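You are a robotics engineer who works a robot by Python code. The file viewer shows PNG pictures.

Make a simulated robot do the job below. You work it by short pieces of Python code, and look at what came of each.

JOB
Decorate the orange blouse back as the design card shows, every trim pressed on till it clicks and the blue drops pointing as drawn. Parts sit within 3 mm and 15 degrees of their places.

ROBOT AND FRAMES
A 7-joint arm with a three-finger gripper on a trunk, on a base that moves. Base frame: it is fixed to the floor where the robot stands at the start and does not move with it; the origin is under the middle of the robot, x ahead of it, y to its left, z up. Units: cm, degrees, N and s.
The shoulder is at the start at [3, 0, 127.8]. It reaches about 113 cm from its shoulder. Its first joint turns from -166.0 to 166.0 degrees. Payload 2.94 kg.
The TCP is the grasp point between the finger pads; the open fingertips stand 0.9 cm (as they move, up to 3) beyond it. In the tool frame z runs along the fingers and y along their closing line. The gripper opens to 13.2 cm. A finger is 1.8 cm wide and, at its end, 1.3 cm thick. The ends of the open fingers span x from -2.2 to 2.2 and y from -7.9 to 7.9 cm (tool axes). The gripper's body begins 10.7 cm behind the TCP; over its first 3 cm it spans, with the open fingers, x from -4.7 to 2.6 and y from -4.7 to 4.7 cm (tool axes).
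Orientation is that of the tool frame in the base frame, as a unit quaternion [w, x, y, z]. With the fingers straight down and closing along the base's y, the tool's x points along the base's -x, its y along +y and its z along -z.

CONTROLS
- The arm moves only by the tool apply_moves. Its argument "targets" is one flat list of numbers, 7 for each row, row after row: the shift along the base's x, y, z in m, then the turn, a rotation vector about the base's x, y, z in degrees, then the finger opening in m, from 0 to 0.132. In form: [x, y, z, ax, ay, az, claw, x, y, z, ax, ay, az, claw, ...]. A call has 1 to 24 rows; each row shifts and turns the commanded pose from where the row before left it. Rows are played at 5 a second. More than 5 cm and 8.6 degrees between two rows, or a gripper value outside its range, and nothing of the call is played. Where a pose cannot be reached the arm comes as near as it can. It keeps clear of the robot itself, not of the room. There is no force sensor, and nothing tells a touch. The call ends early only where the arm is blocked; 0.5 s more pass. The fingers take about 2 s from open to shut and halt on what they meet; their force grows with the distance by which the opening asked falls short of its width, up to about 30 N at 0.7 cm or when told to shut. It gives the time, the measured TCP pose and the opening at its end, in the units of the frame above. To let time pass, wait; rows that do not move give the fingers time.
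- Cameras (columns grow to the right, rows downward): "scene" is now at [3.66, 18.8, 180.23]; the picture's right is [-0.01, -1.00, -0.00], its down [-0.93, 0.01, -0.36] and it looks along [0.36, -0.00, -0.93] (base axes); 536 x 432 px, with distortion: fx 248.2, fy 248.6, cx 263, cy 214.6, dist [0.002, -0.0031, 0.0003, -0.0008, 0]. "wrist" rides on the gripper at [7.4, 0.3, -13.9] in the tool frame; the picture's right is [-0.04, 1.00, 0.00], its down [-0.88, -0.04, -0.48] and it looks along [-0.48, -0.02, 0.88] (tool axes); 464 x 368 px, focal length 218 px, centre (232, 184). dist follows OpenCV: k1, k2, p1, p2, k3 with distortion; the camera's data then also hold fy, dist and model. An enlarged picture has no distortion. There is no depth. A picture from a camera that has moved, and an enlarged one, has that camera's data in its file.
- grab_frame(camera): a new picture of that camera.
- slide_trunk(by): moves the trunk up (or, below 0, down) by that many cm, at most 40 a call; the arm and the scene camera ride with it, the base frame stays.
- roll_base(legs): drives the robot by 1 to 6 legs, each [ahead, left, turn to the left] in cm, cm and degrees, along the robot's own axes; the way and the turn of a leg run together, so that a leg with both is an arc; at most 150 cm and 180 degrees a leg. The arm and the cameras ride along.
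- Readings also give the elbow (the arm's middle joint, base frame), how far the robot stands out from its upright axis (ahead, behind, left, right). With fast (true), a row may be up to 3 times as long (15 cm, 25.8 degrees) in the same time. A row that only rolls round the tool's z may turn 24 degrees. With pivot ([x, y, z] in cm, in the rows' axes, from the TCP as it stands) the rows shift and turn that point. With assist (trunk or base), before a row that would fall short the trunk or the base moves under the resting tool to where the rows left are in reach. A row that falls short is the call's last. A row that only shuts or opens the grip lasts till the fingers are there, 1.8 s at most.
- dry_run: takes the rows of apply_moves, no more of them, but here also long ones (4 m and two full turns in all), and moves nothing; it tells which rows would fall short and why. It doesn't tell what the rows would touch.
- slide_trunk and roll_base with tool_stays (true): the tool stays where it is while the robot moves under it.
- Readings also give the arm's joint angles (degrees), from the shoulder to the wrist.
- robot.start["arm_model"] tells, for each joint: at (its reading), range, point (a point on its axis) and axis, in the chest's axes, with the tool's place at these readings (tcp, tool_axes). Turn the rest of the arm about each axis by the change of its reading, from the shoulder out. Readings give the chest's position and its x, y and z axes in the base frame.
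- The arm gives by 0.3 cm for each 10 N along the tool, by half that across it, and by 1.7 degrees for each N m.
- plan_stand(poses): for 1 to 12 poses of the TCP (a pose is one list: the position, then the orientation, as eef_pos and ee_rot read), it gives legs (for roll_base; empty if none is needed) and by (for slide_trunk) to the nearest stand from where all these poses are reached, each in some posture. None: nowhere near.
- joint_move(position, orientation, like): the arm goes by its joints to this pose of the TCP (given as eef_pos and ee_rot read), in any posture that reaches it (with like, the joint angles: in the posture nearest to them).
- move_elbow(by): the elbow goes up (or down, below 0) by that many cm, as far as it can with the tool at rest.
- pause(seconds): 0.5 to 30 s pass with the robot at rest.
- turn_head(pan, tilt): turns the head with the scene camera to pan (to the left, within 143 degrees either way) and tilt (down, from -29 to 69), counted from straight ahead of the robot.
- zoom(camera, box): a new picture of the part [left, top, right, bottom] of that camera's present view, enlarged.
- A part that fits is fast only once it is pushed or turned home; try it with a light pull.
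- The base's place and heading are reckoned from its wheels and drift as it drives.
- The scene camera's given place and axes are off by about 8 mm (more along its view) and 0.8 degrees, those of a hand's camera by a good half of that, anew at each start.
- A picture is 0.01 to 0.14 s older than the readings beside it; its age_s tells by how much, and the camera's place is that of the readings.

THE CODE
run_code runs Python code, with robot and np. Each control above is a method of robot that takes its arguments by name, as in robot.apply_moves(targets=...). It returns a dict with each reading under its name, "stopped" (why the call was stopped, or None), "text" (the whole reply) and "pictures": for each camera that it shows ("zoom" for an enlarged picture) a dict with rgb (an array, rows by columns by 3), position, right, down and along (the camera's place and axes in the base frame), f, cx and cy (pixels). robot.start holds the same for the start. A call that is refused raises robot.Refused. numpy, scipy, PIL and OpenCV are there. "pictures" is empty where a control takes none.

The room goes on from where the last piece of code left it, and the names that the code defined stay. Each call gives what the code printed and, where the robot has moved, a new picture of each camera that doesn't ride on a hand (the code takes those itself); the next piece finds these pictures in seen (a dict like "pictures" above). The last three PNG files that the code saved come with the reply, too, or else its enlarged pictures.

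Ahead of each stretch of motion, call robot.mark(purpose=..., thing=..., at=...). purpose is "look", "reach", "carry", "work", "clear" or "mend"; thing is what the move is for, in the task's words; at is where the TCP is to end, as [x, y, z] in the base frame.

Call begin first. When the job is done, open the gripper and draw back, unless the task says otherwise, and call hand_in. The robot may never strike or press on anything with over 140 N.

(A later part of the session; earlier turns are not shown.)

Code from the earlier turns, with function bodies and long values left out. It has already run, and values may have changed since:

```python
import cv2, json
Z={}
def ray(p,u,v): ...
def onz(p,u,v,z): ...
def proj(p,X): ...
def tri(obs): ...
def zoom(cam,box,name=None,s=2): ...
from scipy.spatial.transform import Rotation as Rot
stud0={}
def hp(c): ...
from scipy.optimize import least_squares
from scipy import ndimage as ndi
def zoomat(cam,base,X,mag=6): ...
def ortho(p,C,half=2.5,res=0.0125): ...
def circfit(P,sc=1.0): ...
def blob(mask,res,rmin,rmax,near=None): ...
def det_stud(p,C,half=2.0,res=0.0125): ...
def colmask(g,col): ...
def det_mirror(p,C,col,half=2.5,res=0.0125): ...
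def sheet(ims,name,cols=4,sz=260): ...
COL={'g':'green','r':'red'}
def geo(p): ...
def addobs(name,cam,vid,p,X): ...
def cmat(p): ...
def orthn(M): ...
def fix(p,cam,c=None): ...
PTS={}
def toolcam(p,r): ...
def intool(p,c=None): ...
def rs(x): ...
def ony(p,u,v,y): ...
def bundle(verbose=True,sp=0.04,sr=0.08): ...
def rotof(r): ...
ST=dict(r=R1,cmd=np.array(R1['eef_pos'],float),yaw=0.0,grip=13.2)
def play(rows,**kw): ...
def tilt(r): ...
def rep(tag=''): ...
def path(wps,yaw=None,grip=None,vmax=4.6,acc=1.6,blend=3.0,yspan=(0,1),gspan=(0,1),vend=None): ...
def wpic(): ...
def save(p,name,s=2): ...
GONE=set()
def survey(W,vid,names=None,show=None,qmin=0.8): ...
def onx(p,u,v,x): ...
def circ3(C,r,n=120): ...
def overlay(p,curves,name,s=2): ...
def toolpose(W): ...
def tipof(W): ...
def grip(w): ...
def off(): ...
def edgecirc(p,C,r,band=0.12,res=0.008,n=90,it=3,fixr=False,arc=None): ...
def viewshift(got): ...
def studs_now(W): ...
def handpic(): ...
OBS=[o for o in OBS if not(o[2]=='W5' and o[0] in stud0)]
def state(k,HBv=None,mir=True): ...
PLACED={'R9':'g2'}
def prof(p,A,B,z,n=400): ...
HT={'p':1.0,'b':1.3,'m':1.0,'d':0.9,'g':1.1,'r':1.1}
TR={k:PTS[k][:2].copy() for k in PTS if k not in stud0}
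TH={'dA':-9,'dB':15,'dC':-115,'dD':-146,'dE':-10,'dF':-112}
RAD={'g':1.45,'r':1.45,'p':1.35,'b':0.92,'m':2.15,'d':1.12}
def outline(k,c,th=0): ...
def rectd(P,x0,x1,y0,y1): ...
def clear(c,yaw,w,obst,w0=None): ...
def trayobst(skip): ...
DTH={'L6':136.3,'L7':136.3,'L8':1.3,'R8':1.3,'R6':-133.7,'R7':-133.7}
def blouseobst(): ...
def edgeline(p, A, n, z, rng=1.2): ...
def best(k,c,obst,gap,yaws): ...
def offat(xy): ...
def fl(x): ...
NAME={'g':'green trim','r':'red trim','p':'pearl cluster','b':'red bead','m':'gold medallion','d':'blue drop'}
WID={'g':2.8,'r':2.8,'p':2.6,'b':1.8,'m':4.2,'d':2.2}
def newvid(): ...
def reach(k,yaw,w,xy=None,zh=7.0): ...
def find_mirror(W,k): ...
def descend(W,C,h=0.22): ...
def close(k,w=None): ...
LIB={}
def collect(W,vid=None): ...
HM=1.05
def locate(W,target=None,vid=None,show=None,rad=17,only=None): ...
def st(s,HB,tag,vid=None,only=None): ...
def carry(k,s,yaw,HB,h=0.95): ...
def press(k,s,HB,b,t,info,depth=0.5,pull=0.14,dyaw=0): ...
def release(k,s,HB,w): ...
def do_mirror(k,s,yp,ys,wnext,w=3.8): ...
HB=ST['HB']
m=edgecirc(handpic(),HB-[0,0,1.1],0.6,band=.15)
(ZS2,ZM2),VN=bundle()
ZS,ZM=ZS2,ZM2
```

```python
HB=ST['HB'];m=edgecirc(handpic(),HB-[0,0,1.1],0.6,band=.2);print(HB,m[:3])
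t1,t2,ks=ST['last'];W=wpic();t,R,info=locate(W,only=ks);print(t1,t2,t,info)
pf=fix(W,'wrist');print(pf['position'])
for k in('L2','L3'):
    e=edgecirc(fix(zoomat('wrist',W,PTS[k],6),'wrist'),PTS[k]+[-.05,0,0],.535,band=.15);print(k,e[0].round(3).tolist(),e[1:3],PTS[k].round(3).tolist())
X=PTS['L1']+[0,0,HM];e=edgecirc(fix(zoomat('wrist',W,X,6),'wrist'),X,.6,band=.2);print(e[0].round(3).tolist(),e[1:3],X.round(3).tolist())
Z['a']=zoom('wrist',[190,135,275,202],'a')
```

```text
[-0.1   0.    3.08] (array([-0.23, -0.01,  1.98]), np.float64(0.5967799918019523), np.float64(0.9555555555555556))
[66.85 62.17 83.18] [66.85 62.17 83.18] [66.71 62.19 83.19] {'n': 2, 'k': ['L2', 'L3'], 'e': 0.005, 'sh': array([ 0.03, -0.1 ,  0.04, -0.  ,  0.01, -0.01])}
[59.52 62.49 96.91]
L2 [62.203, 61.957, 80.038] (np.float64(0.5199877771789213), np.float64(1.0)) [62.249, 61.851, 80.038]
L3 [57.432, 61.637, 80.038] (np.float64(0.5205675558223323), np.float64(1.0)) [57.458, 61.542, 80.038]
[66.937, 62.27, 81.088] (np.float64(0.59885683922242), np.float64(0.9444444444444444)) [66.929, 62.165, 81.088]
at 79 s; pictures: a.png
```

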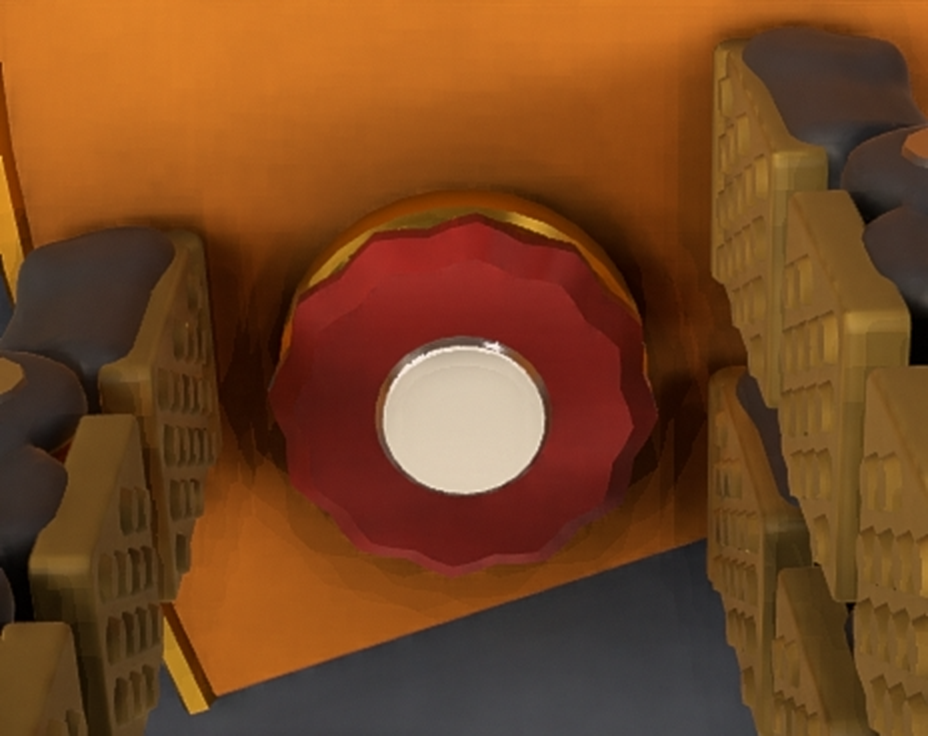

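```python
from scipy.spatial import ConvexHull,Delaunay
def feat(rgb):
    g=np.log(cv2.GaussianBlur(rgb.astype('f4'),(0,0),1.0)+12);c=g[...,0]-g[...,2]
    return c-cv2.GaussianBlur(c,(0,0),6)
def relmove(Wa,Wb,held=None):
    """shift of the fingertips from picture a to b, by aligning the blouse plane"""
    A,B=fix(Wa,'wrist'),fix(Wb,'wrist');fa,fb=feat(Wa['rgb']),feat(Wb['rgb'])
    vv,uu=np.mgrid[12:285,12:452];gm=np.hypot(*np.gradient(fa))[vv,uu]
    free=(vv<122)|(np.abs(uu-234)>72+np.maximum(vv-160,0)*.5)
    sel=free&(gm>.012);u,v=uu[sel]+.5,vv[sel]+.5
    D=A['along']+A['right']*((u-A['cx'])/A['f'])[:,None]+A['down']*((v-A['cy'])/A['f'])[:,None]
    X=A['position']+D*((ZS-.03-A['position'][2])/D[:,2])[:,None]
    ok=(X[:,0]>34.6)&(X[:,0]<71)&(X[:,1]>29.5)&(X[:,1]<69.5)&(D[:,2]<0)
    for s,k in PLACED.items():
        for h in(0,1,2):
            Q=X+(A['position']-X)*(h/(A['position'][2]-ZS));ok&=np.linalg.norm(Q[:,:2]-PTS[s][:2],axis=1)>(3.2 if k[0] in 'dm' else 2.1)
    X=X[ok];val=fa[vv[sel][ok],uu[sel][ok]];piv=tipof(Wb)
    def rs(x,f):
        Q=Rot.from_rotvec(np.radians(x[3:6]));Y=Q.inv().apply(X-piv-x[:3])+piv;uv=proj(B,Y)-.5
        return np.r_[(ndi.map_coordinates(f,[uv[:,1],uv[:,0]],order=1,mode='nearest')*(1+x[6])-val)/.25,x[:3]/.3,x[3:6]/.1]
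    x=np.zeros(7)
    for f in(cv2.GaussianBlur(fb,(0,0),1.5),fb):x=least_squares(rs,x,args=(f,),loss='soft_l1',f_scale=.3,diff_step=None,x_scale=1).x
    return piv+x[:3]-tipof(Wa),len(X)
Wa=wpic();print(relmove(Wa,wpic()))
robot.mark(purpose='work',thing='red trim',at=fl(ST['r']['eef_pos']))
play([[.1,0,0,0,0,0,3.0]]);grip(1.9);Wb=wpic();print('gripped',relmove(Wa,Wb),ST['r']['gripper_width'])
play([[0,0,.12,0,0,0,1.9]]);Wc=wpic();print('pulled',relmove(Wb,Wc))
m=edgecirc(handpic(),HB-[0,0,1.1],0.6,band=.2);print(m[:3])
```

```text
(array([ 0., -0., -0.]), 7159)
gripped (array([ 0.15, -0.02, -0.05]), 7159) 2.86
pulled (array([0.  , 0.  , 0.01]), 6598)
(array([-0.1 ,  0.01,  1.98]), np.float64(0.5962171702622028), np.float64(0.9666666666666667))
at 80 s; pictures: scene, 664_zoom.png
```

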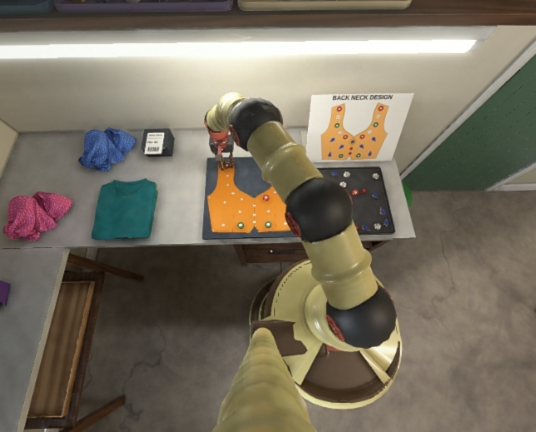

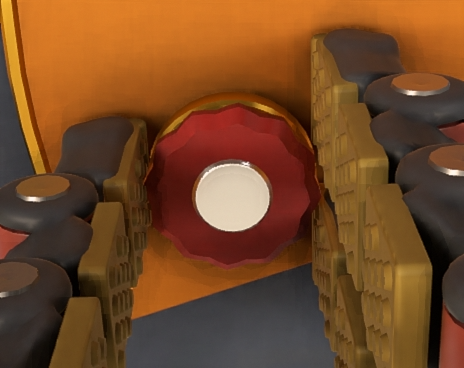

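```python
robot.mark(purpose='clear',thing='red trim',at=fl(ST['r']['eef_pos']))
grip(3.8);print('open',relmove(Wc,wpic()))
(ZS,ZM),VN=bundle();ZF=ZM-1.1
def fixv(p,vid):
    q=fix(p,'wrist');vn=VN[vid];Q=Rot.from_rotvec(np.radians(vn[3:]));tip=p['position']+orthn(cmat(p))@[0,0,15.]
    q['position']=tip+Q.apply(q['position']-tip)+vn[:3]
    for a in('right','down','along'):q[a]=Q.apply(q[a])
    return q
print({k:len(v) for k,v in LIB.items()})
for nm,ksel in(('lib1',['p1','p2','b2','m']),('lib2',['dA','dB','dC','dE'])):
    ims=[]
    for k in ksel:
        L=LIB[k][:6]
        ims+=[ortho(fixv(p,v),np.array([*TR[k],ZF+HT[k[0]]]),3,0.03)[0] for v,p in L]+[np.zeros((200,200,3),'u1')]*(6-len(L))
    sheet(ims,nm,6,200)
```

```text
open (array([0.05, 0.02, 0.15]), 7101)
cal [[-0.18  0.13  0.3   0.25  0.41  0.08]
 [-0.09  0.68  0.6   0.65  0.09 -0.15]] 
sd [0.05 0.05 0.11 0.05 0.04 0.04 0.13 0.17 0.13 0.1  0.08 0.07] 
base [ 0.09 -0.57  0.1 ] z stud,mirror [80.04 79.32] [0.11 0.11] rms 0.0064 max 0.029 ('R3', 'scene', 'S1')
view noise rms [0.05 0.07 0.04 0.03 0.03 0.04]
{'p2': 9, 'p4': 8, 'b2': 9, 'dE': 5, 'dF': 8, 'm': 4, 'dB': 3, 'dD': 8, 'p3': 7, 'p1': 2, 'b1': 2, 'dA': 2, 'dC': 2}
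at 81 s; pictures: scene, lib1.png, lib2.png
```

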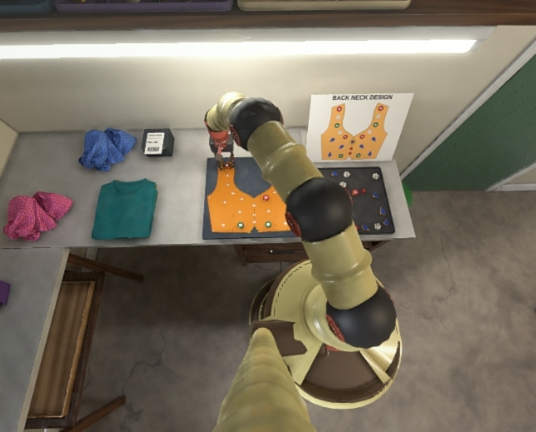

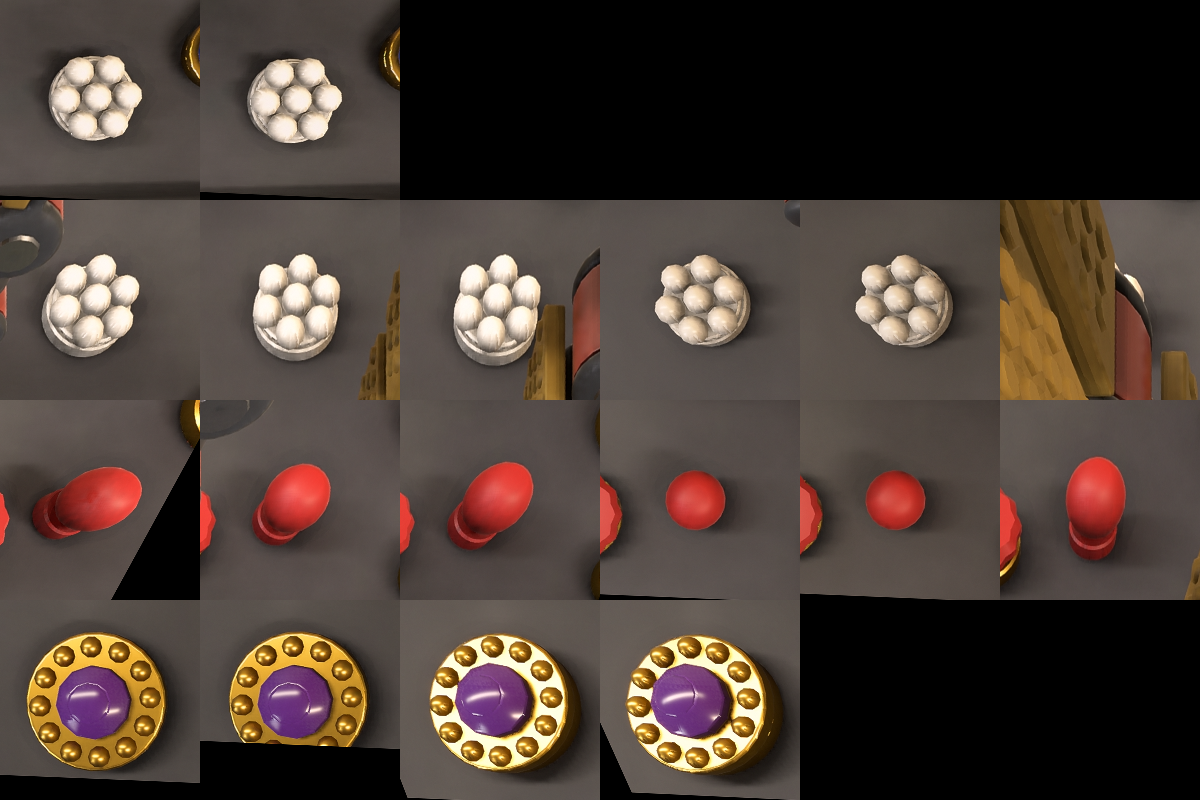

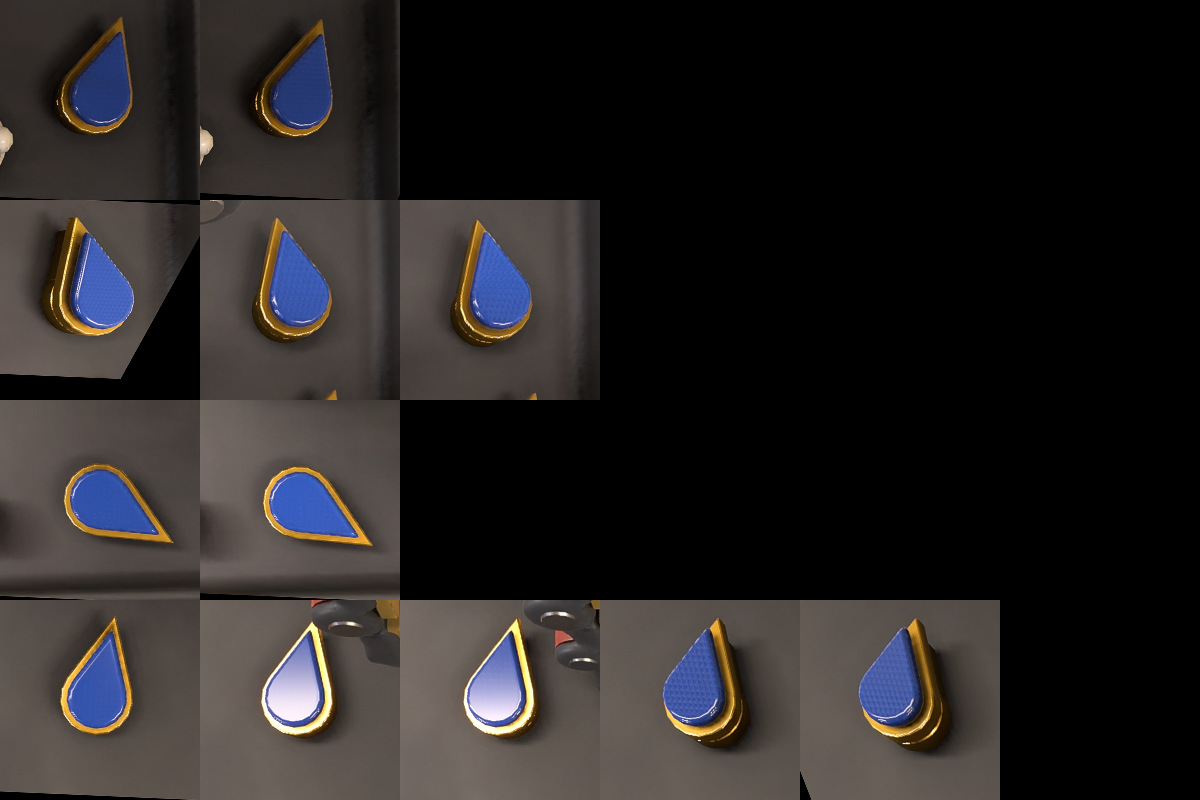

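```python
DIM=dict(rb=0.9,rp=0.42,sp=0.88,rg=1.08,rd=0.92,Ld=2.2)
def chan(t,im):
    g=np.log(cv2.GaussianBlur(im.astype('f4'),(0,0),1.5)+15)
    return {'b':g[...,0]-g[...,1],'p':g[...,2],'m':g[...,2]-g[...,1],'d':g[...,2]-g[...,0]}[t]
def r2(th):return Rot.from_euler('z',th,degrees=True).as_matrix()[:2,:2]
def ell(c,r,vd,n):
    a=np.linspace(0,2*np.pi,n,endpoint=False);tn=np.linalg.norm(vd);e1=vd/(tn+1e-9);e2=np.array([-e1[1],e1[0]]);k=np.hypot(1,tn)
    P=c+r*(k*np.cos(a)[:,None]*e1+np.sin(a)[:,None]*e2);N=np.cos(a)[:,None]*e1/k+np.sin(a)[:,None]*e2
    return P,N/np.linalg.norm(N,axis=1)[:,None],a,(e1,e2,k)
def model(t,th,vd):
    if t=='b':
        P,N,a,_=ell(np.zeros(2),DIM['rb'],vd,90);m=np.abs(a-np.pi)>np.radians(55 if np.linalg.norm(vd)>.15 else 0);return P[m],N[m]
    if t=='m':return ell(np.zeros(2),DIM['rg'],np.array([1e-6,0]),90)[:2]
    if t=='d':
        r,L=DIM['rd'],DIM['Ld'];a0=np.arccos(r/L);a=np.linspace(a0,2*np.pi-a0,50);N=np.stack([np.cos(a),np.sin(a)],1);P=r*N
        s=np.linspace(.05,.85,22)[:,None]
        for sg in(1,-1):
            n=np.array([np.cos(a0),sg*np.sin(a0)]);P=np.vstack([P,r*n*(1-s)+np.array([L,0])*s]);N=np.vstack([N,np.tile(n,(22,1))])
        return P@r2(th).T,N@r2(th).T
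    cs=[np.zeros(2)]+[r2(th+60*i)@[DIM['sp'],0] for i in range(6)];Ps=[];Ns=[]
    for c in cs:
        P,N,a,(e1,e2,k)=ell(c,DIM['rp'],vd,28);m=np.ones(len(P),bool)
        for c2 in cs:
            if c2 is not c and c2@e1<c@e1:m&=np.hypot((P-c2)@e1/k,(P-c2)@e2)>DIM['rp']+.03
        m&=np.abs(a-np.pi)>np.radians(50);Ps.append(P[m]);Ns.append(N[m])
    return np.vstack(Ps),np.vstack(Ns)
def fitshape(p,t,C,th=0,search=0.3,dth=None,res=0.0125):
    half=3.4 if t=='d' else 2.4;im,f=ortho(p,C,half,res);g=chan(t,im)
    gy,gx=np.gradient(g);GX,GY=-gy/res,-gx/res   # gradient along base x, y
    vd=(C-p['position'])[:2]/abs((C-p['position'])[2])
    def px(P):return (half-P[...,0])/res-.5,(half-P[...,1])/res-.5
    def samp(I,P):return ndi.map_coordinates(I,px(P),order=1,mode='nearest')
    SX,SY=cv2.GaussianBlur(GX,(0,0),2.5),cv2.GaussianBlur(GY,(0,0),2.5)
    o=np.arange(-search,search+1e-6,.03);O=np.stack(np.meshgrid(o,o),-1).reshape(-1,2);bst=None
    ths=[th] if t in 'bm' else (np.arange(0,60,4) if t=='p' and dth is None else th+np.arange(-(dth or 12),(dth or 12)+1,2))
    for a in ths:
        P,N=model(t,a,vd);Q=O[:,None]+P[None];sc=np.tanh(-(samp(SX,Q)*N[:,0]+samp(SY,Q)*N[:,1])/5).mean(1);i=sc.argmax()
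        if bst is None or sc[i]>bst[0]:bst=(sc[i],O[i],a)
    c,a=bst[1].copy(),float(bst[2]);ts=np.arange(-.09,.091,.005)
    for it in range(3):
        P,N=model(t,a,vd);Q=c+P[:,None]+N[:,None]*ts[None,:,None]
        G=-(samp(GX,Q)*N[:,:1]+samp(GY,Q)*N[:,1:]);e=ts[G.argmax(1)];w=np.clip(G.max(1)/np.median(G.max(1)),0,1)
        J=np.c_[N,(N[:,1]*P[:,0]-N[:,0]*P[:,1])*(t in 'pd'),np.ones(len(N))]
        s=least_squares(lambda x:np.r_[w*(J@x-e),.05*x[2],2*x[3]],np.zeros(4),loss='cauchy',f_scale=.02);c=c+s.x[:2];a+=np.degrees(s.x[2])
    q=np.mean(np.abs(J@s.x-e)<.035);im=im.copy();P,N=model(t,a,vd)
    for r_,c_ in zip(*px(c+P)):cv2.circle(im,(int(round(c_)),int(round(r_))),2,(0,255,0),-1)
    return np.array([C[0]+c[0],C[1]+c[1],C[2]]),a,q,im,s.x[3]
HT.update(b=1.4,p=1.05,m=1.05,d=1.0)
def calib(keys,name):
    ims=[]
    for k in keys:
        ob=[];out=[]
        for v,p in LIB[k]:
            p=fixv(p,v);X,a,q,im,gr=fitshape(p,k[0],np.array([*TR[k],ZF+HT[k[0]]]),TH.get(k,0))
            out.append((round(a,1),round(q,2),round(gr,3)))
            if q>.62:ob.append((p,*proj(p,X)));ims.append(im)
        print(k,[tuple(map(float,o)) for o in out])
        if len(ob)>1:X,e=tri(ob);print('   ',X[:2],'h',round(X[2]-ZF,3),e)
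    sheet(ims[:24],name,6,200)
calib(['b2','m','p2','p4'],'c1');calib(['dE','dD','dF','dB','dA','dC'],'c2')
```

```text
b2 [(0.0, 0.95, -0.01), (0.0, 0.92, 0.0), (0.0, 0.98, -0.008), (-0.0, 1.0, -0.007), (0.0, 1.0, -0.01), (0.0, 0.94, -0.003), (0.0, 0.89, -0.006), (0.0, 0.97, -0.021), (0.0, 0.98, -0.028)]
    [54.45  0.16] h 1.403 [0.   0.01 0.   0.01 0.01 0.01 0.01 0.01 0.03]
m [(-0.0, 1.0, 0.009), (0.0, 1.0, 0.01), (-0.0, 0.54, 0.031), (0.0, 0.73, 0.009)]
    [41.77 16.11] h 1.204 [0.01 0.05 0.04]
p2 [(48.4, 0.6, 0.01), (47.4, 0.48, 0.038), (48.6, 0.5, 0.04), (48.2, 0.47, 0.038), (48.2, 0.52, 0.035), (46.1, 0.39, -0.027), (44.8, 0.42, -0.001), (48.3, 0.51, 0.042), (48.7, 0.61, 0.04)]
p4 [(31.7, 0.49, 0.034), (30.8, 0.53, 0.009), (30.4, 0.55, 0.021), (48.7, 0.42, -0.048), (29.7, 0.39, 0.006), (31.4, 0.52, 0.036), (31.6, 0.62, 0.047), (30.8, 0.57, 0.034)]
dE [(-12.3, 1.0, -0.038), (-12.6, 0.99, -0.049), (-12.5, 0.98, -0.049), (-10.8, 0.8, -0.006), (-11.1, 0.72, 0.01)]
    [48.28 15.89] h 1.046 [0.01 0.02 0.03 0.04 0.03]
dD [(-148.8, 0.86, 0.013), (-148.2, 0.94, 0.018), (-148.1, 1.0, -0.036), (-148.1, 1.0, -0.036), (-151.4, 0.53, 0.021), (-153.8, 0.47, 0.002), (-148.4, 1.0, -0.044), (-148.4, 1.0, -0.051)]
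    [52.65 -4.77] h 1.061 [0.03 0.03 0.01 0.02 0.02 0.04]
dF [(-117.4, 0.71, 0.003), (-115.0, 0.93, 0.0), (-115.3, 0.79, 0.005), (-114.3, 0.99, -0.035), (-114.5, 0.88, -0.027), (-128.3, 0.4, 0.003), (-114.4, 0.87, -0.02), (-114.2, 0.77, -0.003)]
    [63.56 12.57] h 1.042 [0.02 0.02 0.03 0.01 0.01 0.02 0.05]
dB [(13.0, 0.91, 0.011), (12.7, 1.0, -0.015), (12.2, 0.96, -0.004)]
    [44.33 -7.02] h 0.956 [0.01 0.03 0.03]
dA [(-17.2, 1.0, -0.02), (-17.6, 1.0, -0.015)]
    [39.15 -7.46] h 0.952 [0.04 0.04]
dC [(-120.8, 1.0, -0.036), (-120.7, 1.0, -0.036)]
    [37.08  2.2 ] h 4.61 [0.04 0.04]
at 81 s; pictures: c1.png, c2.png
```

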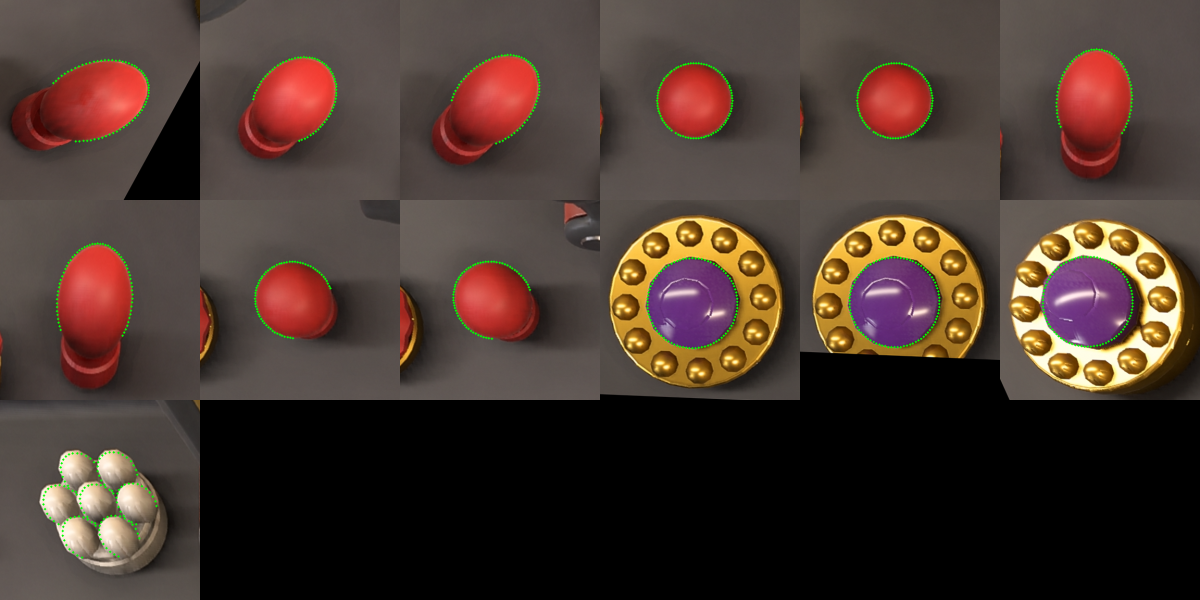

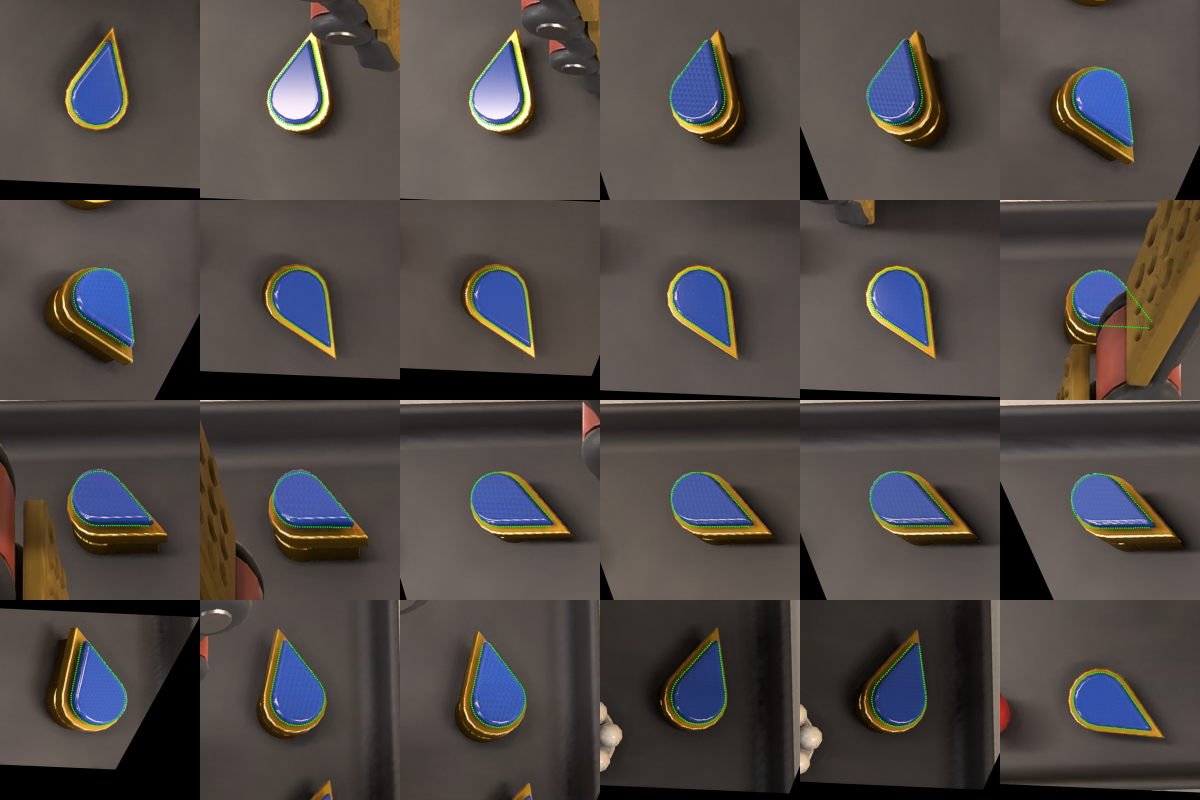

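```python
DIM.update(rd=0.885,Ld=2.15,rg=1.09);HT.update(b=1.4,m=1.18,d=1.03)
v,p=LIB['p2'][3];p=fixv(p,v);v2,p2=LIB['p1'][0];p2=fixv(p2,v2)
for rp in(.42,.45,.47):
    for sp in(.86,.9,.93,.96):
        DIM.update(rp=rp,sp=sp);a=fitshape(p,'p',np.array([*TR['p2'],ZF+1.05]));b=fitshape(p2,'p',np.array([*TR['p1'],ZF+1.05]))
        print(rp,sp,round(a[2],2),round(a[4],3),a[0],round(b[2],2),round(b[4],3),b[0])
```

```text
0.42 0.86 0.4 0.046 [57.88  8.67 79.27] 0.42 0.016 [37.85 -3.47 79.27]
0.42 0.9 0.56 0.023 [57.9   8.68 79.27] 0.69 0.014 [37.82 -3.46 79.27]
0.42 0.93 0.62 -0.006 [57.91  8.71 79.27] 0.72 0.011 [37.81 -3.45 79.27]
0.42 0.96 0.71 -0.021 [57.92  8.73 79.27] 0.59 0.002 [37.81 -3.46 79.27]
0.45 0.86 0.5 0.036 [57.9   8.63 79.27] 0.44 0.009 [37.85 -3.43 79.27]
0.45 0.9 0.62 0.001 [57.9   8.67 79.27] 0.71 -0.006 [37.82 -3.44 79.27]
0.45 0.93 0.64 -0.025 [57.9   8.69 79.27] 0.75 -0.018 [37.81 -3.45 79.27]
0.45 0.96 0.66 -0.046 [57.91  8.72 79.27] 0.59 -0.023 [37.8  -3.46 79.27]
0.47 0.86 0.45 0.021 [57.9   8.63 79.27] 0.4 0.003 [37.83 -3.42 79.27]
0.47 0.9 0.73 -0.007 [57.9   8.64 79.27] 0.72 -0.022 [37.82 -3.44 79.27]
0.47 0.93 0.65 -0.04 [57.9   8.68 79.27] 0.74 -0.039 [37.81 -3.45 79.27]
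0.47 0.96 0.76 -0.063 [57.91  8.72 79.27] 0.61 -0.049 [37.8  -3.47 79.27]
at 81 s; pictures: none, as the robot has not moved
```

```python
DIM.update(rp=.44,sp=.925)
def calib(keys,name,q0=.6):
    ims=[]
    for k in keys:
        ob=[];out=[]
        for v,p in LIB[k]:
            p=fixv(p,v);X,a,q,im,gr=fitshape(p,k[0],np.array([*TR[k],ZF+HT[k[0]]]),TH.get(k,0))
            if q>q0:ob.append((p,*proj(p,X)));ims.append(im);out.append((X,a,q))
        if len(ob)>1:X,e=tri(ob);print(k,X[:2],'h',round(X[2]-ZF,3),e)
        if out:
            TR[k]=np.median([o[0][:2] for o in out],0)
            if k[0]=='d':TH[k]=float(np.median([o[1] for o in out]))
    sheet(ims[:24],name,6,200)
calib(['p2','p4','p3','p1'],'c1',.58);calib(['b1','b2','m','dA','dB','dC','dD','dE','dF'],'c2',.85)
print({k:TR[k].round(2).tolist() for k in TR if k not in GONE},TH)
for k in TR:
    if k in PTS:TR[k]=PTS[k][:2].copy()
```

```text
p2 [57.97  8.78] h 0.784 [0.01 0.02 0.02 0.02 0.01 0.   0.03]
p4 [63.46  6.39] h 0.79 [0.01 0.02 0.01 0.01 0.02 0.04]
p3 [62.5  -6.93] h 0.813 [0.01 0.01 0.01 0.   0.02 0.04 0.06]
p1 [37.8  -3.52] h 0.782 [0.04 0.04]
b1 [36.79  6.03] h 2.195 [0.03 0.03]
b2 [54.45  0.16] h 1.403 [0.   0.01 0.   0.01 0.01 0.01 0.01 0.01 0.03]
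m [41.68 16.44] h 0.155 [0.01 0.01]
dA [39.15 -7.45] h 0.961 [0.04 0.04]
dB [44.33 -7.02] h 0.956 [0.01 0.03 0.03]
dC [37.09  2.21] h 4.551 [0.04 0.04]
dD [52.65 -4.76] h 1.056 [0.03 0.03 0.01 0.02 0.02 0.04]
dE [48.28 15.9 ] h 0.998 [0.01 0.02 0.03]
dF [63.58 12.58] h 1.041 [0.01 0.01 0.01 0.01]
{'g4': [62.14, 19.08], 'r1': [54.03, 3.83], 'p1': [37.77, -3.44], 'p2': [57.82, 8.69], 'p4': [63.21, 6.39], 'b1': [36.81, 6.24], 'b2': [54.45, 0.16], 'm': [41.79, 16.1], 'dA': [39.13, -7.42], 'dB': [44.32, -6.97], 'dC': [37.26, 2.31], 'dD': [52.67, -4.77], 'dE': [48.27, 15.9], 'dF': [63.58, 12.59], 'p3': [62.29, -6.83]} {'dA': -17.407458736528426, 'dB': 12.580738391634888, 'dC': -120.7922097717114, 'dD': -148.11537143861995, 'dE': -12.362214913823033, 'dF': -114.50488439139639}
at 81 s; pictures: c1.png, c2.png
```

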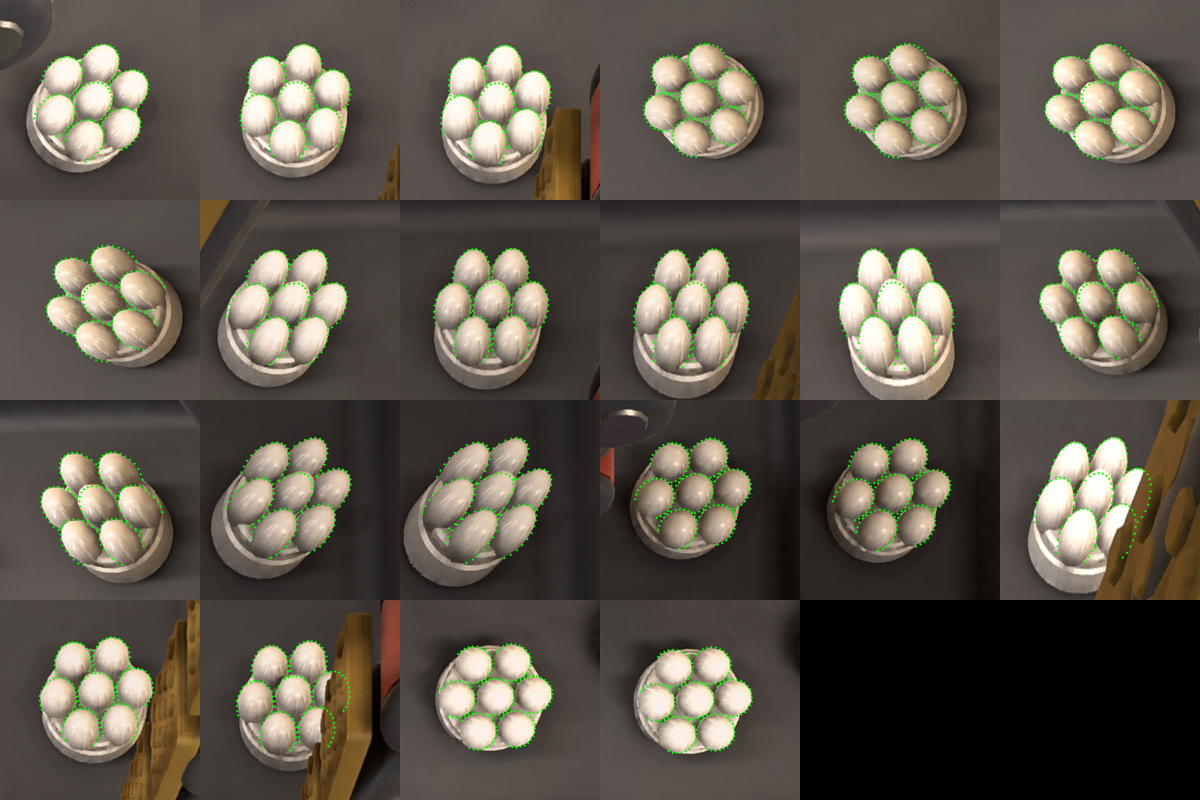

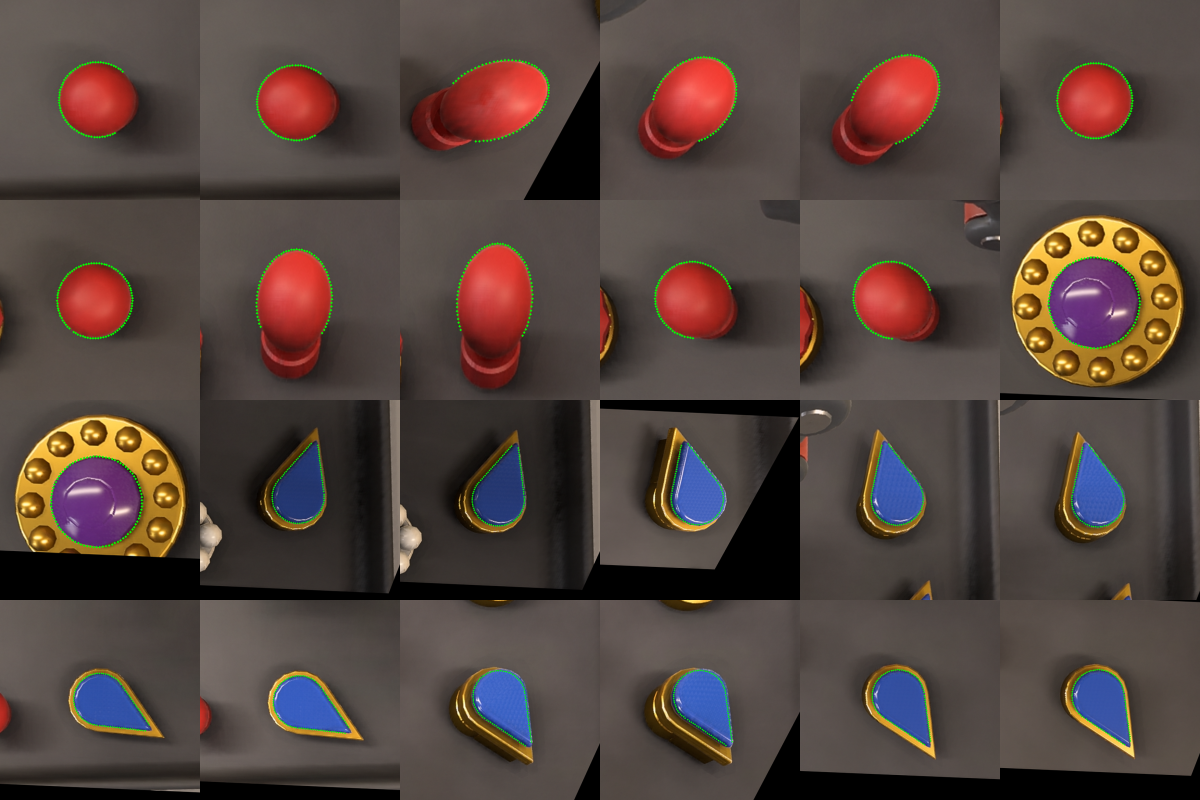

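```python
HT.update(p=.79,g=1.1,r=1.1);TR.update(p2=np.array([57.97,8.78]),p4=np.array([63.46,6.39]),p3=np.array([62.5,-6.93]),p1=np.array([37.8,-3.52]))
def find(p,k,X,th=0,search=.3):
    if k[0] in 'gr':
        d=det_mirror(p,X,COL[k[0]]) if p['position'][2]>0 else None
        e=edgecirc(p,d[0] if d else X,0.6,band=.1 if d else .22);return e[0],0,e[2],e[3]
    return fitshape(p,k[0],X,th,search)[:4]
QMIN={'g':.55,'r':.55,'p':.5,'b':.8,'m':.6,'d':.6}
def locate(W,target=None,vid=None,show=None,rad=17,only=None):
    Wf=fix(W,'wrist');t,R=toolpose(W);cand=[]
    for k in stud0:
        if only is not None and k not in only:continue
        if k in GONE and k not in PLACED:continue
        kk=PLACED.get(k);X=PTS[k]+[0,0,HT[kk[0]]-.02 if kk else 0];u,v=proj(Wf,X)
        if not(14<u<450 and 14<v<300) or np.linalg.norm(X[:2]-t[:2])>rad:continue
        p0=zoomat('wrist',W,X,5 if not kk or kk[0] in 'gr' else 3.5);p=fix(p0,'wrist');x=None
        if kk is None or kk[0] in 'gr':
            d=det_mirror(p,X,COL[kk[0]]) if kk else det_stud(p,X,half=1.5)
            if d and d[2]>.7 and (.56<d[1]<.7 if kk else .49<d[1]<.59) and np.linalg.norm(d[0]-X)<.7:x=d[0]
        elif np.linalg.norm(X[:2]-Wf['position'][:2])<13:
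            d=fitshape(p,kk[0],X,DTH.get(k,0))
            if d[2]>{'p':.62}.get(kk[0],.85):x=d[0]
        cand.append((k,p0,p,x,X,kk))
    good=[c[3]-c[4] for c in cand if c[3] is not None]
    sh=np.median(good,0) if good else np.zeros(3);obs=[]
    for k,p0,p,x,X,kk in cand:
        if kk and x is not None:e=(x,)
        elif kk and kk[0] not in 'gr':continue
        else:
            r0=.6 if kk else .535
            e=edgecirc(p,X+sh if x is None else x,r0,band=.12 if good else .2)
            if not(e[2]>(.7 if x is None else .62) and abs(e[1]-r0)<(.05 if kk else .03)):continue
        if good and np.linalg.norm(e[0]-X-sh)>.2:continue
        obs.append((k,X,e[0],kk))
        if vid and not kk:OBS.append((k,'wrist',vid,geo(p0),*proj(p,e[0])))
    if not obs:return t,R,dict(n=0,k=[],e=0,sh=np.zeros(6))
    O=Wf['position'];D=np.array([o[2]-O for o in obs]);X=np.array([o[1] for o in obs]);piv=t
    wt=np.array([0.015 if not o[3] else .025 if o[3][0] in 'gr' else .04 for o in obs])[:,None]
    def rs(x,raw=False):
        Q=Rot.from_rotvec(np.radians(x[3:]));O2=piv+x[:3]+Q.apply(O-piv);D2=Q.apply(D)
        e=(O2+D2*((X[:,2]-O2[2])/D2[:,2])[:,None]-X)[:,:2]
        return e if raw else np.r_[(e/wt).ravel(),x[:3]/[.15,.15,.08],x[3:]/.1]
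    s=least_squares(rs,np.zeros(6),loss='soft_l1',f_scale=2)
    return t+s.x[:3],Rot.from_rotvec(np.radians(s.x[3:])).as_matrix()@R,dict(n=len(obs),k=[o[0] for o in obs],e=round(float(np.abs(rs(s.x,True)).max()),3),sh=s.x)
def press(k,s,HB,b,t,info,depth=0.5,pull=0.13,dyaw=0):
    g=ST['grip'];robot.mark(purpose='work',thing=NAME[k[0]],at=fl(t-b))
    if np.hypot(*b[:2])>0.2 or abs(dyaw)>2:
        play([[-b[0],-b[1],min(0,.8-b[2]),0,0,dyaw,g]]);b,t,R,info=st(s,HB,'over2');dyaw=0
    W0_=wpic();c0=ST['cmd'].copy();D=b[2]+0.05+depth
    play([[-b[0],-b[1],-.2*D,0,0,dyaw,g],[0,0,-.3*D,0,0,0,g],[0,0,-.3*D,0,0,0,g],[0,0,-.2*D,0,0,0,g]])
    b1,t1,R1_,i1=st(s,HB,'pressed');W1_=wpic();mv,n=relmove(W0_,W1_);print('  sank',mv.round(3).tolist(),n,'by landmarks',(t1-t).round(3).tolist())
    if not(b1[2]<0.14 and np.hypot(*b1[:2])<0.15):print('NOT SEATED?');return False
    sank=mv[2] if abs(mv[2]-(t1-t)[2])<.15 else (t1-t)[2]
    if i1['n']>=5 and info['n']>=5:sank=(sank+(t1-t)[2])/2
    dz=c0[2]+sank+pull-ST['cmd'][2]
    play([[0,0,dz*.7,0,0,0,g],[0,0,dz*.3,0,0,0,g]])
    W2_=wpic();mv,n=relmove(W1_,W2_);print('  moved in pull',mv.round(3).tolist());ST['Wp']=W2_
    return mv[2]<0.03
def release(k,s,HB,w):
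    robot.mark(purpose='clear',thing=NAME[k[0]],at=fl(ST['r']['eef_pos']))
    grip(w);mv,n=relmove(ST['Wp'],wpic());PLACED[s]=k;print('  moved on release',mv.round(3).tolist())
def inhand(k,zb,X0=(0,0),th=0):
    p=intool(zoom('wrist',[172,118,293,214] if k[0] in 'dm' else [186,132,279,206]))
    return find(p,k,np.array([X0[0],X0[1],zb-HT[k[0]]]),th,.45)
def pick(k,yp,w,h=0.2,shift=(0,0)):
    wd=2*RAD[k[0]];sh=r2(yp)@np.array(shift,float)
    print('tray clearance',clear(TR[k]+sh,yp,w,trayobst(k),wd))
    W=reach(k,yp,w,TR[k]+sh);X=np.array([*TR[k],ZF+HT[k[0]]]);e=find(fix(zoomat('wrist',W,X,4),'wrist'),k,X,TH.get(k,0),.45);print(e[:3],TR[k])
    assert e[2]>QMIN[k[0]] and np.linalg.norm(e[0][:2]-TR[k])<.5
    W=descend(W,e[0]+np.r_[sh,0],h=h);zb=close(k);m=inhand(k,zb);print('zb',round(zb,3),m[:3])
    ST['ims']=[e[3],m[3]];sheet(ST['ims'],'det',3,300)
    assert abs(ST['r']['gripper_width']-WID[k[0]])<.25 and m[2]>QMIN[k[0]]
    return zb,m
def place(k,s,ys,zb,m,wnext):
    HB=m[0]+[0,0,HT[k[0]]];b,t,R,info=carry(k,s,ys,HB)
    m2=inhand(k,zb,m[0][:2],m[1]);print(m2[:3]);ST['ims'].append(m2[3]);sheet(ST['ims'],'det',3,300);ST['HB']=HB;ST['over']=(b,t,R,info)
    assert np.linalg.norm(m2[0]-m[0])<.09 and info['n']>=2
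    HB=(m[0]+m2[0])/2+[0,0,HT[k[0]]];b=t+R@HB-PTS[s];ST['HB']=HB
    ok=press(k,s,HB,b,t,info);print('held',ok)
    if ok:release(k,s,HB,wnext)
    save(wpic(),'w');return ok
zb,m=pick('m',0,5.3)
save(wpic(),'w')
```

```text
tray clearance (1.88, 'rim')
hover t 85.2 pos [41.89, 16.36, 84.99] pos-cmd [0.02 0.48 0.07] w 5.27 yaw 0.0 tilt [-0.11  0.11  0.  ]
(array([41.93, 16.18, 79.4 ]), np.float64(0.0), np.float64(0.9888888888888889)) [41.79 16.1 ]
descend [ 0.03 -0.18 -3.63]
down t 86.5 pos [41.78, 16.13, 81.48] pos-cmd [-0.12  0.42  0.19] w 5.27 yaw 0.0 tilt [0.   0.23 0.  ]
closed t 87.9 pos [41.89, 16.08, 81.56] pos-cmd [-0.01  0.37  0.27] w 4.1 yaw 0.0 tilt [0.   0.11 0.  ]
zb 3.28 (array([0.03, 0.01, 2.1 ]), np.float64(6.698725094563436e-19), np.float64(0.9111111111111111))
at 88 s; pictures: scene, det.png, w.png
```

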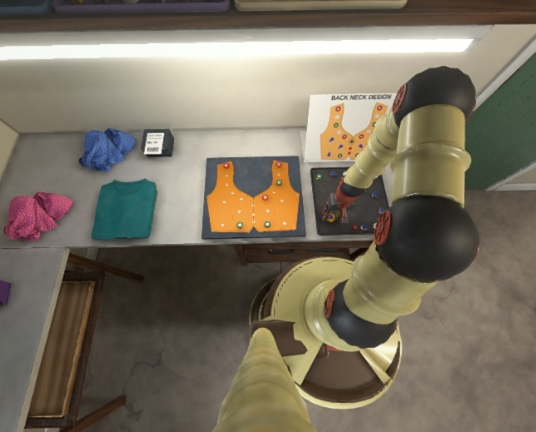

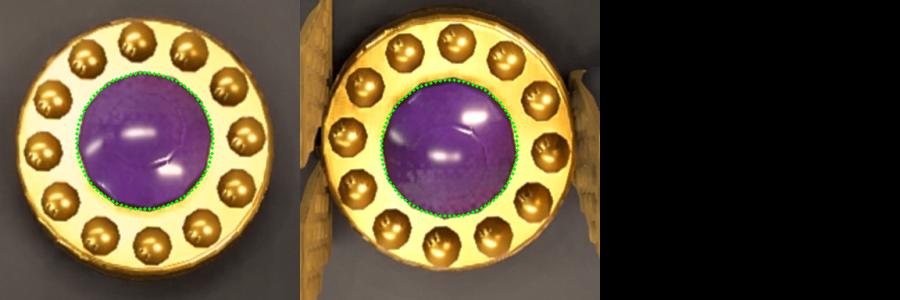

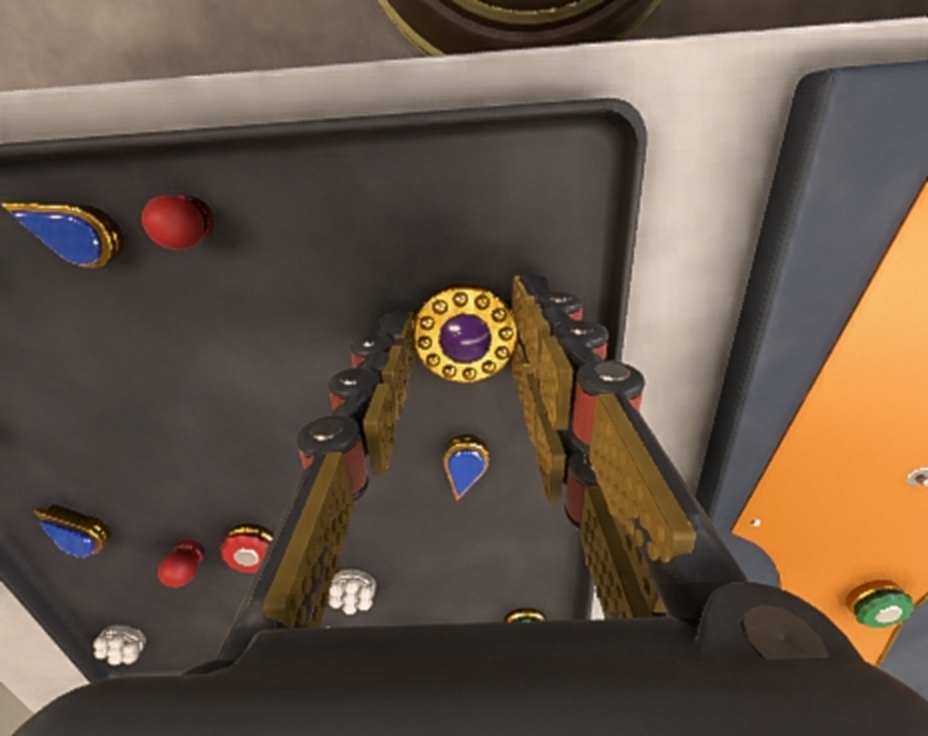

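```python
place('m','C1',0,zb,m,5.1)
```

```text
clearance (1.25, 'R5')
over t 90.8 bottom-stud [-0.049, 0.077, 0.974] t-cmd [-0.148, 0.363, 0.211] w 4.1 ['L4', 'L6', 'L7', 'L8', 'L9', 'C3', 'R3', 'R6', 'R7', 'R8', 'R9'] e 0.023 read [47.27, 49.63, 84.29]
(array([0.02, 0.01, 2.1 ]), np.float64(6.698725094563436e-19), np.float64(0.9333333333333333))
pressed t 91.7 bottom-stud [-0.013, 0.002, -0.064] t-cmd [-0.163, 0.361, 0.697] w 4.1 ['L4', 'L6', 'L7', 'L8', 'L9', 'C3', 'R3', 'R4', 'R6', 'R7', 'R8', 'R9'] e 0.025 read [47.37, 49.59, 83.22]
  sank [0.029, -0.077, -1.034] 17014 by landmarks [0.03, -0.08, -1.038]
  moved in pull [0.001, -0.002, 0.0]
held True
  moved on release [-0.009, -0.031, 0.155]
at 94 s; pictures: scene, det.png, w.png
```

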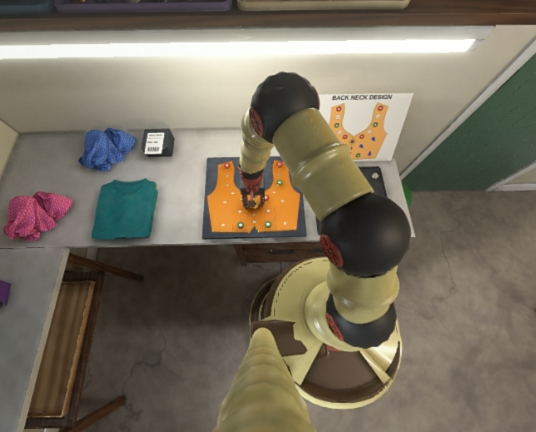

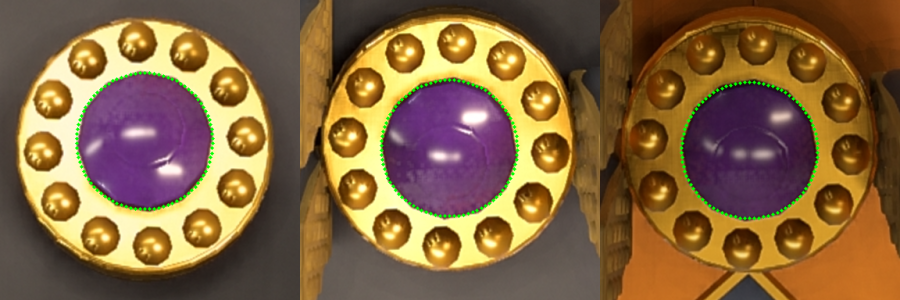

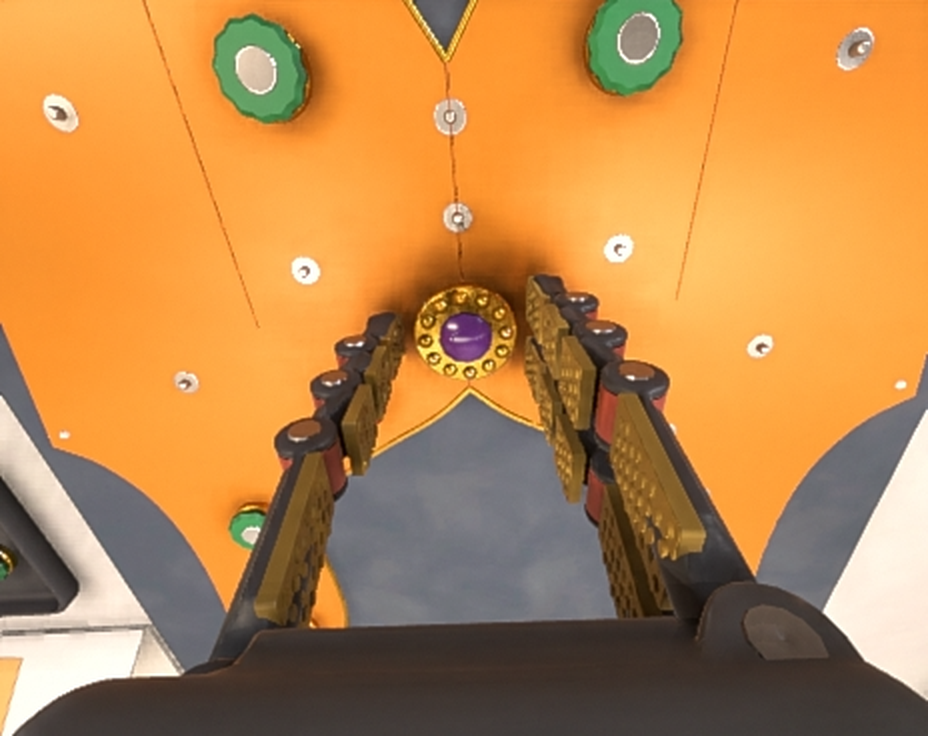

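```python
zb,m=pick('p2',0,3.7,h=.18);save(wpic(),'w')
```

```text
tray clearance (2.07, 'r1')
hover t 97.7 pos [58.17, 8.95, 85.33] pos-cmd [0.02 0.5  0.29] w 3.68 yaw 0.0 tilt [-0.11  0.11 -0.11]
(array([57.96,  8.85, 79.01]), np.float64(48.50243295259674), np.float64(0.8181818181818182)) [57.97  8.78]
descend [-0.03 -0.16 -3.84]
down t 98.9 pos [58.06, 8.68, 81.54] pos-cmd [-0.06  0.39  0.33] w 3.68 yaw 0.0 tilt [ 0.    0.11 -0.11]
closed t 99.8 pos [57.95, 8.85, 81.47] pos-cmd [-0.17  0.56  0.26] w 2.69 yaw 0.0 tilt [ 0.    0.23 -0.11]
zb 3.266 (array([-0.09,  0.01,  2.48]), np.float64(11.514923817297564), np.float64(0.6713286713286714))
at 100 s; pictures: scene, det.png, w.png
```

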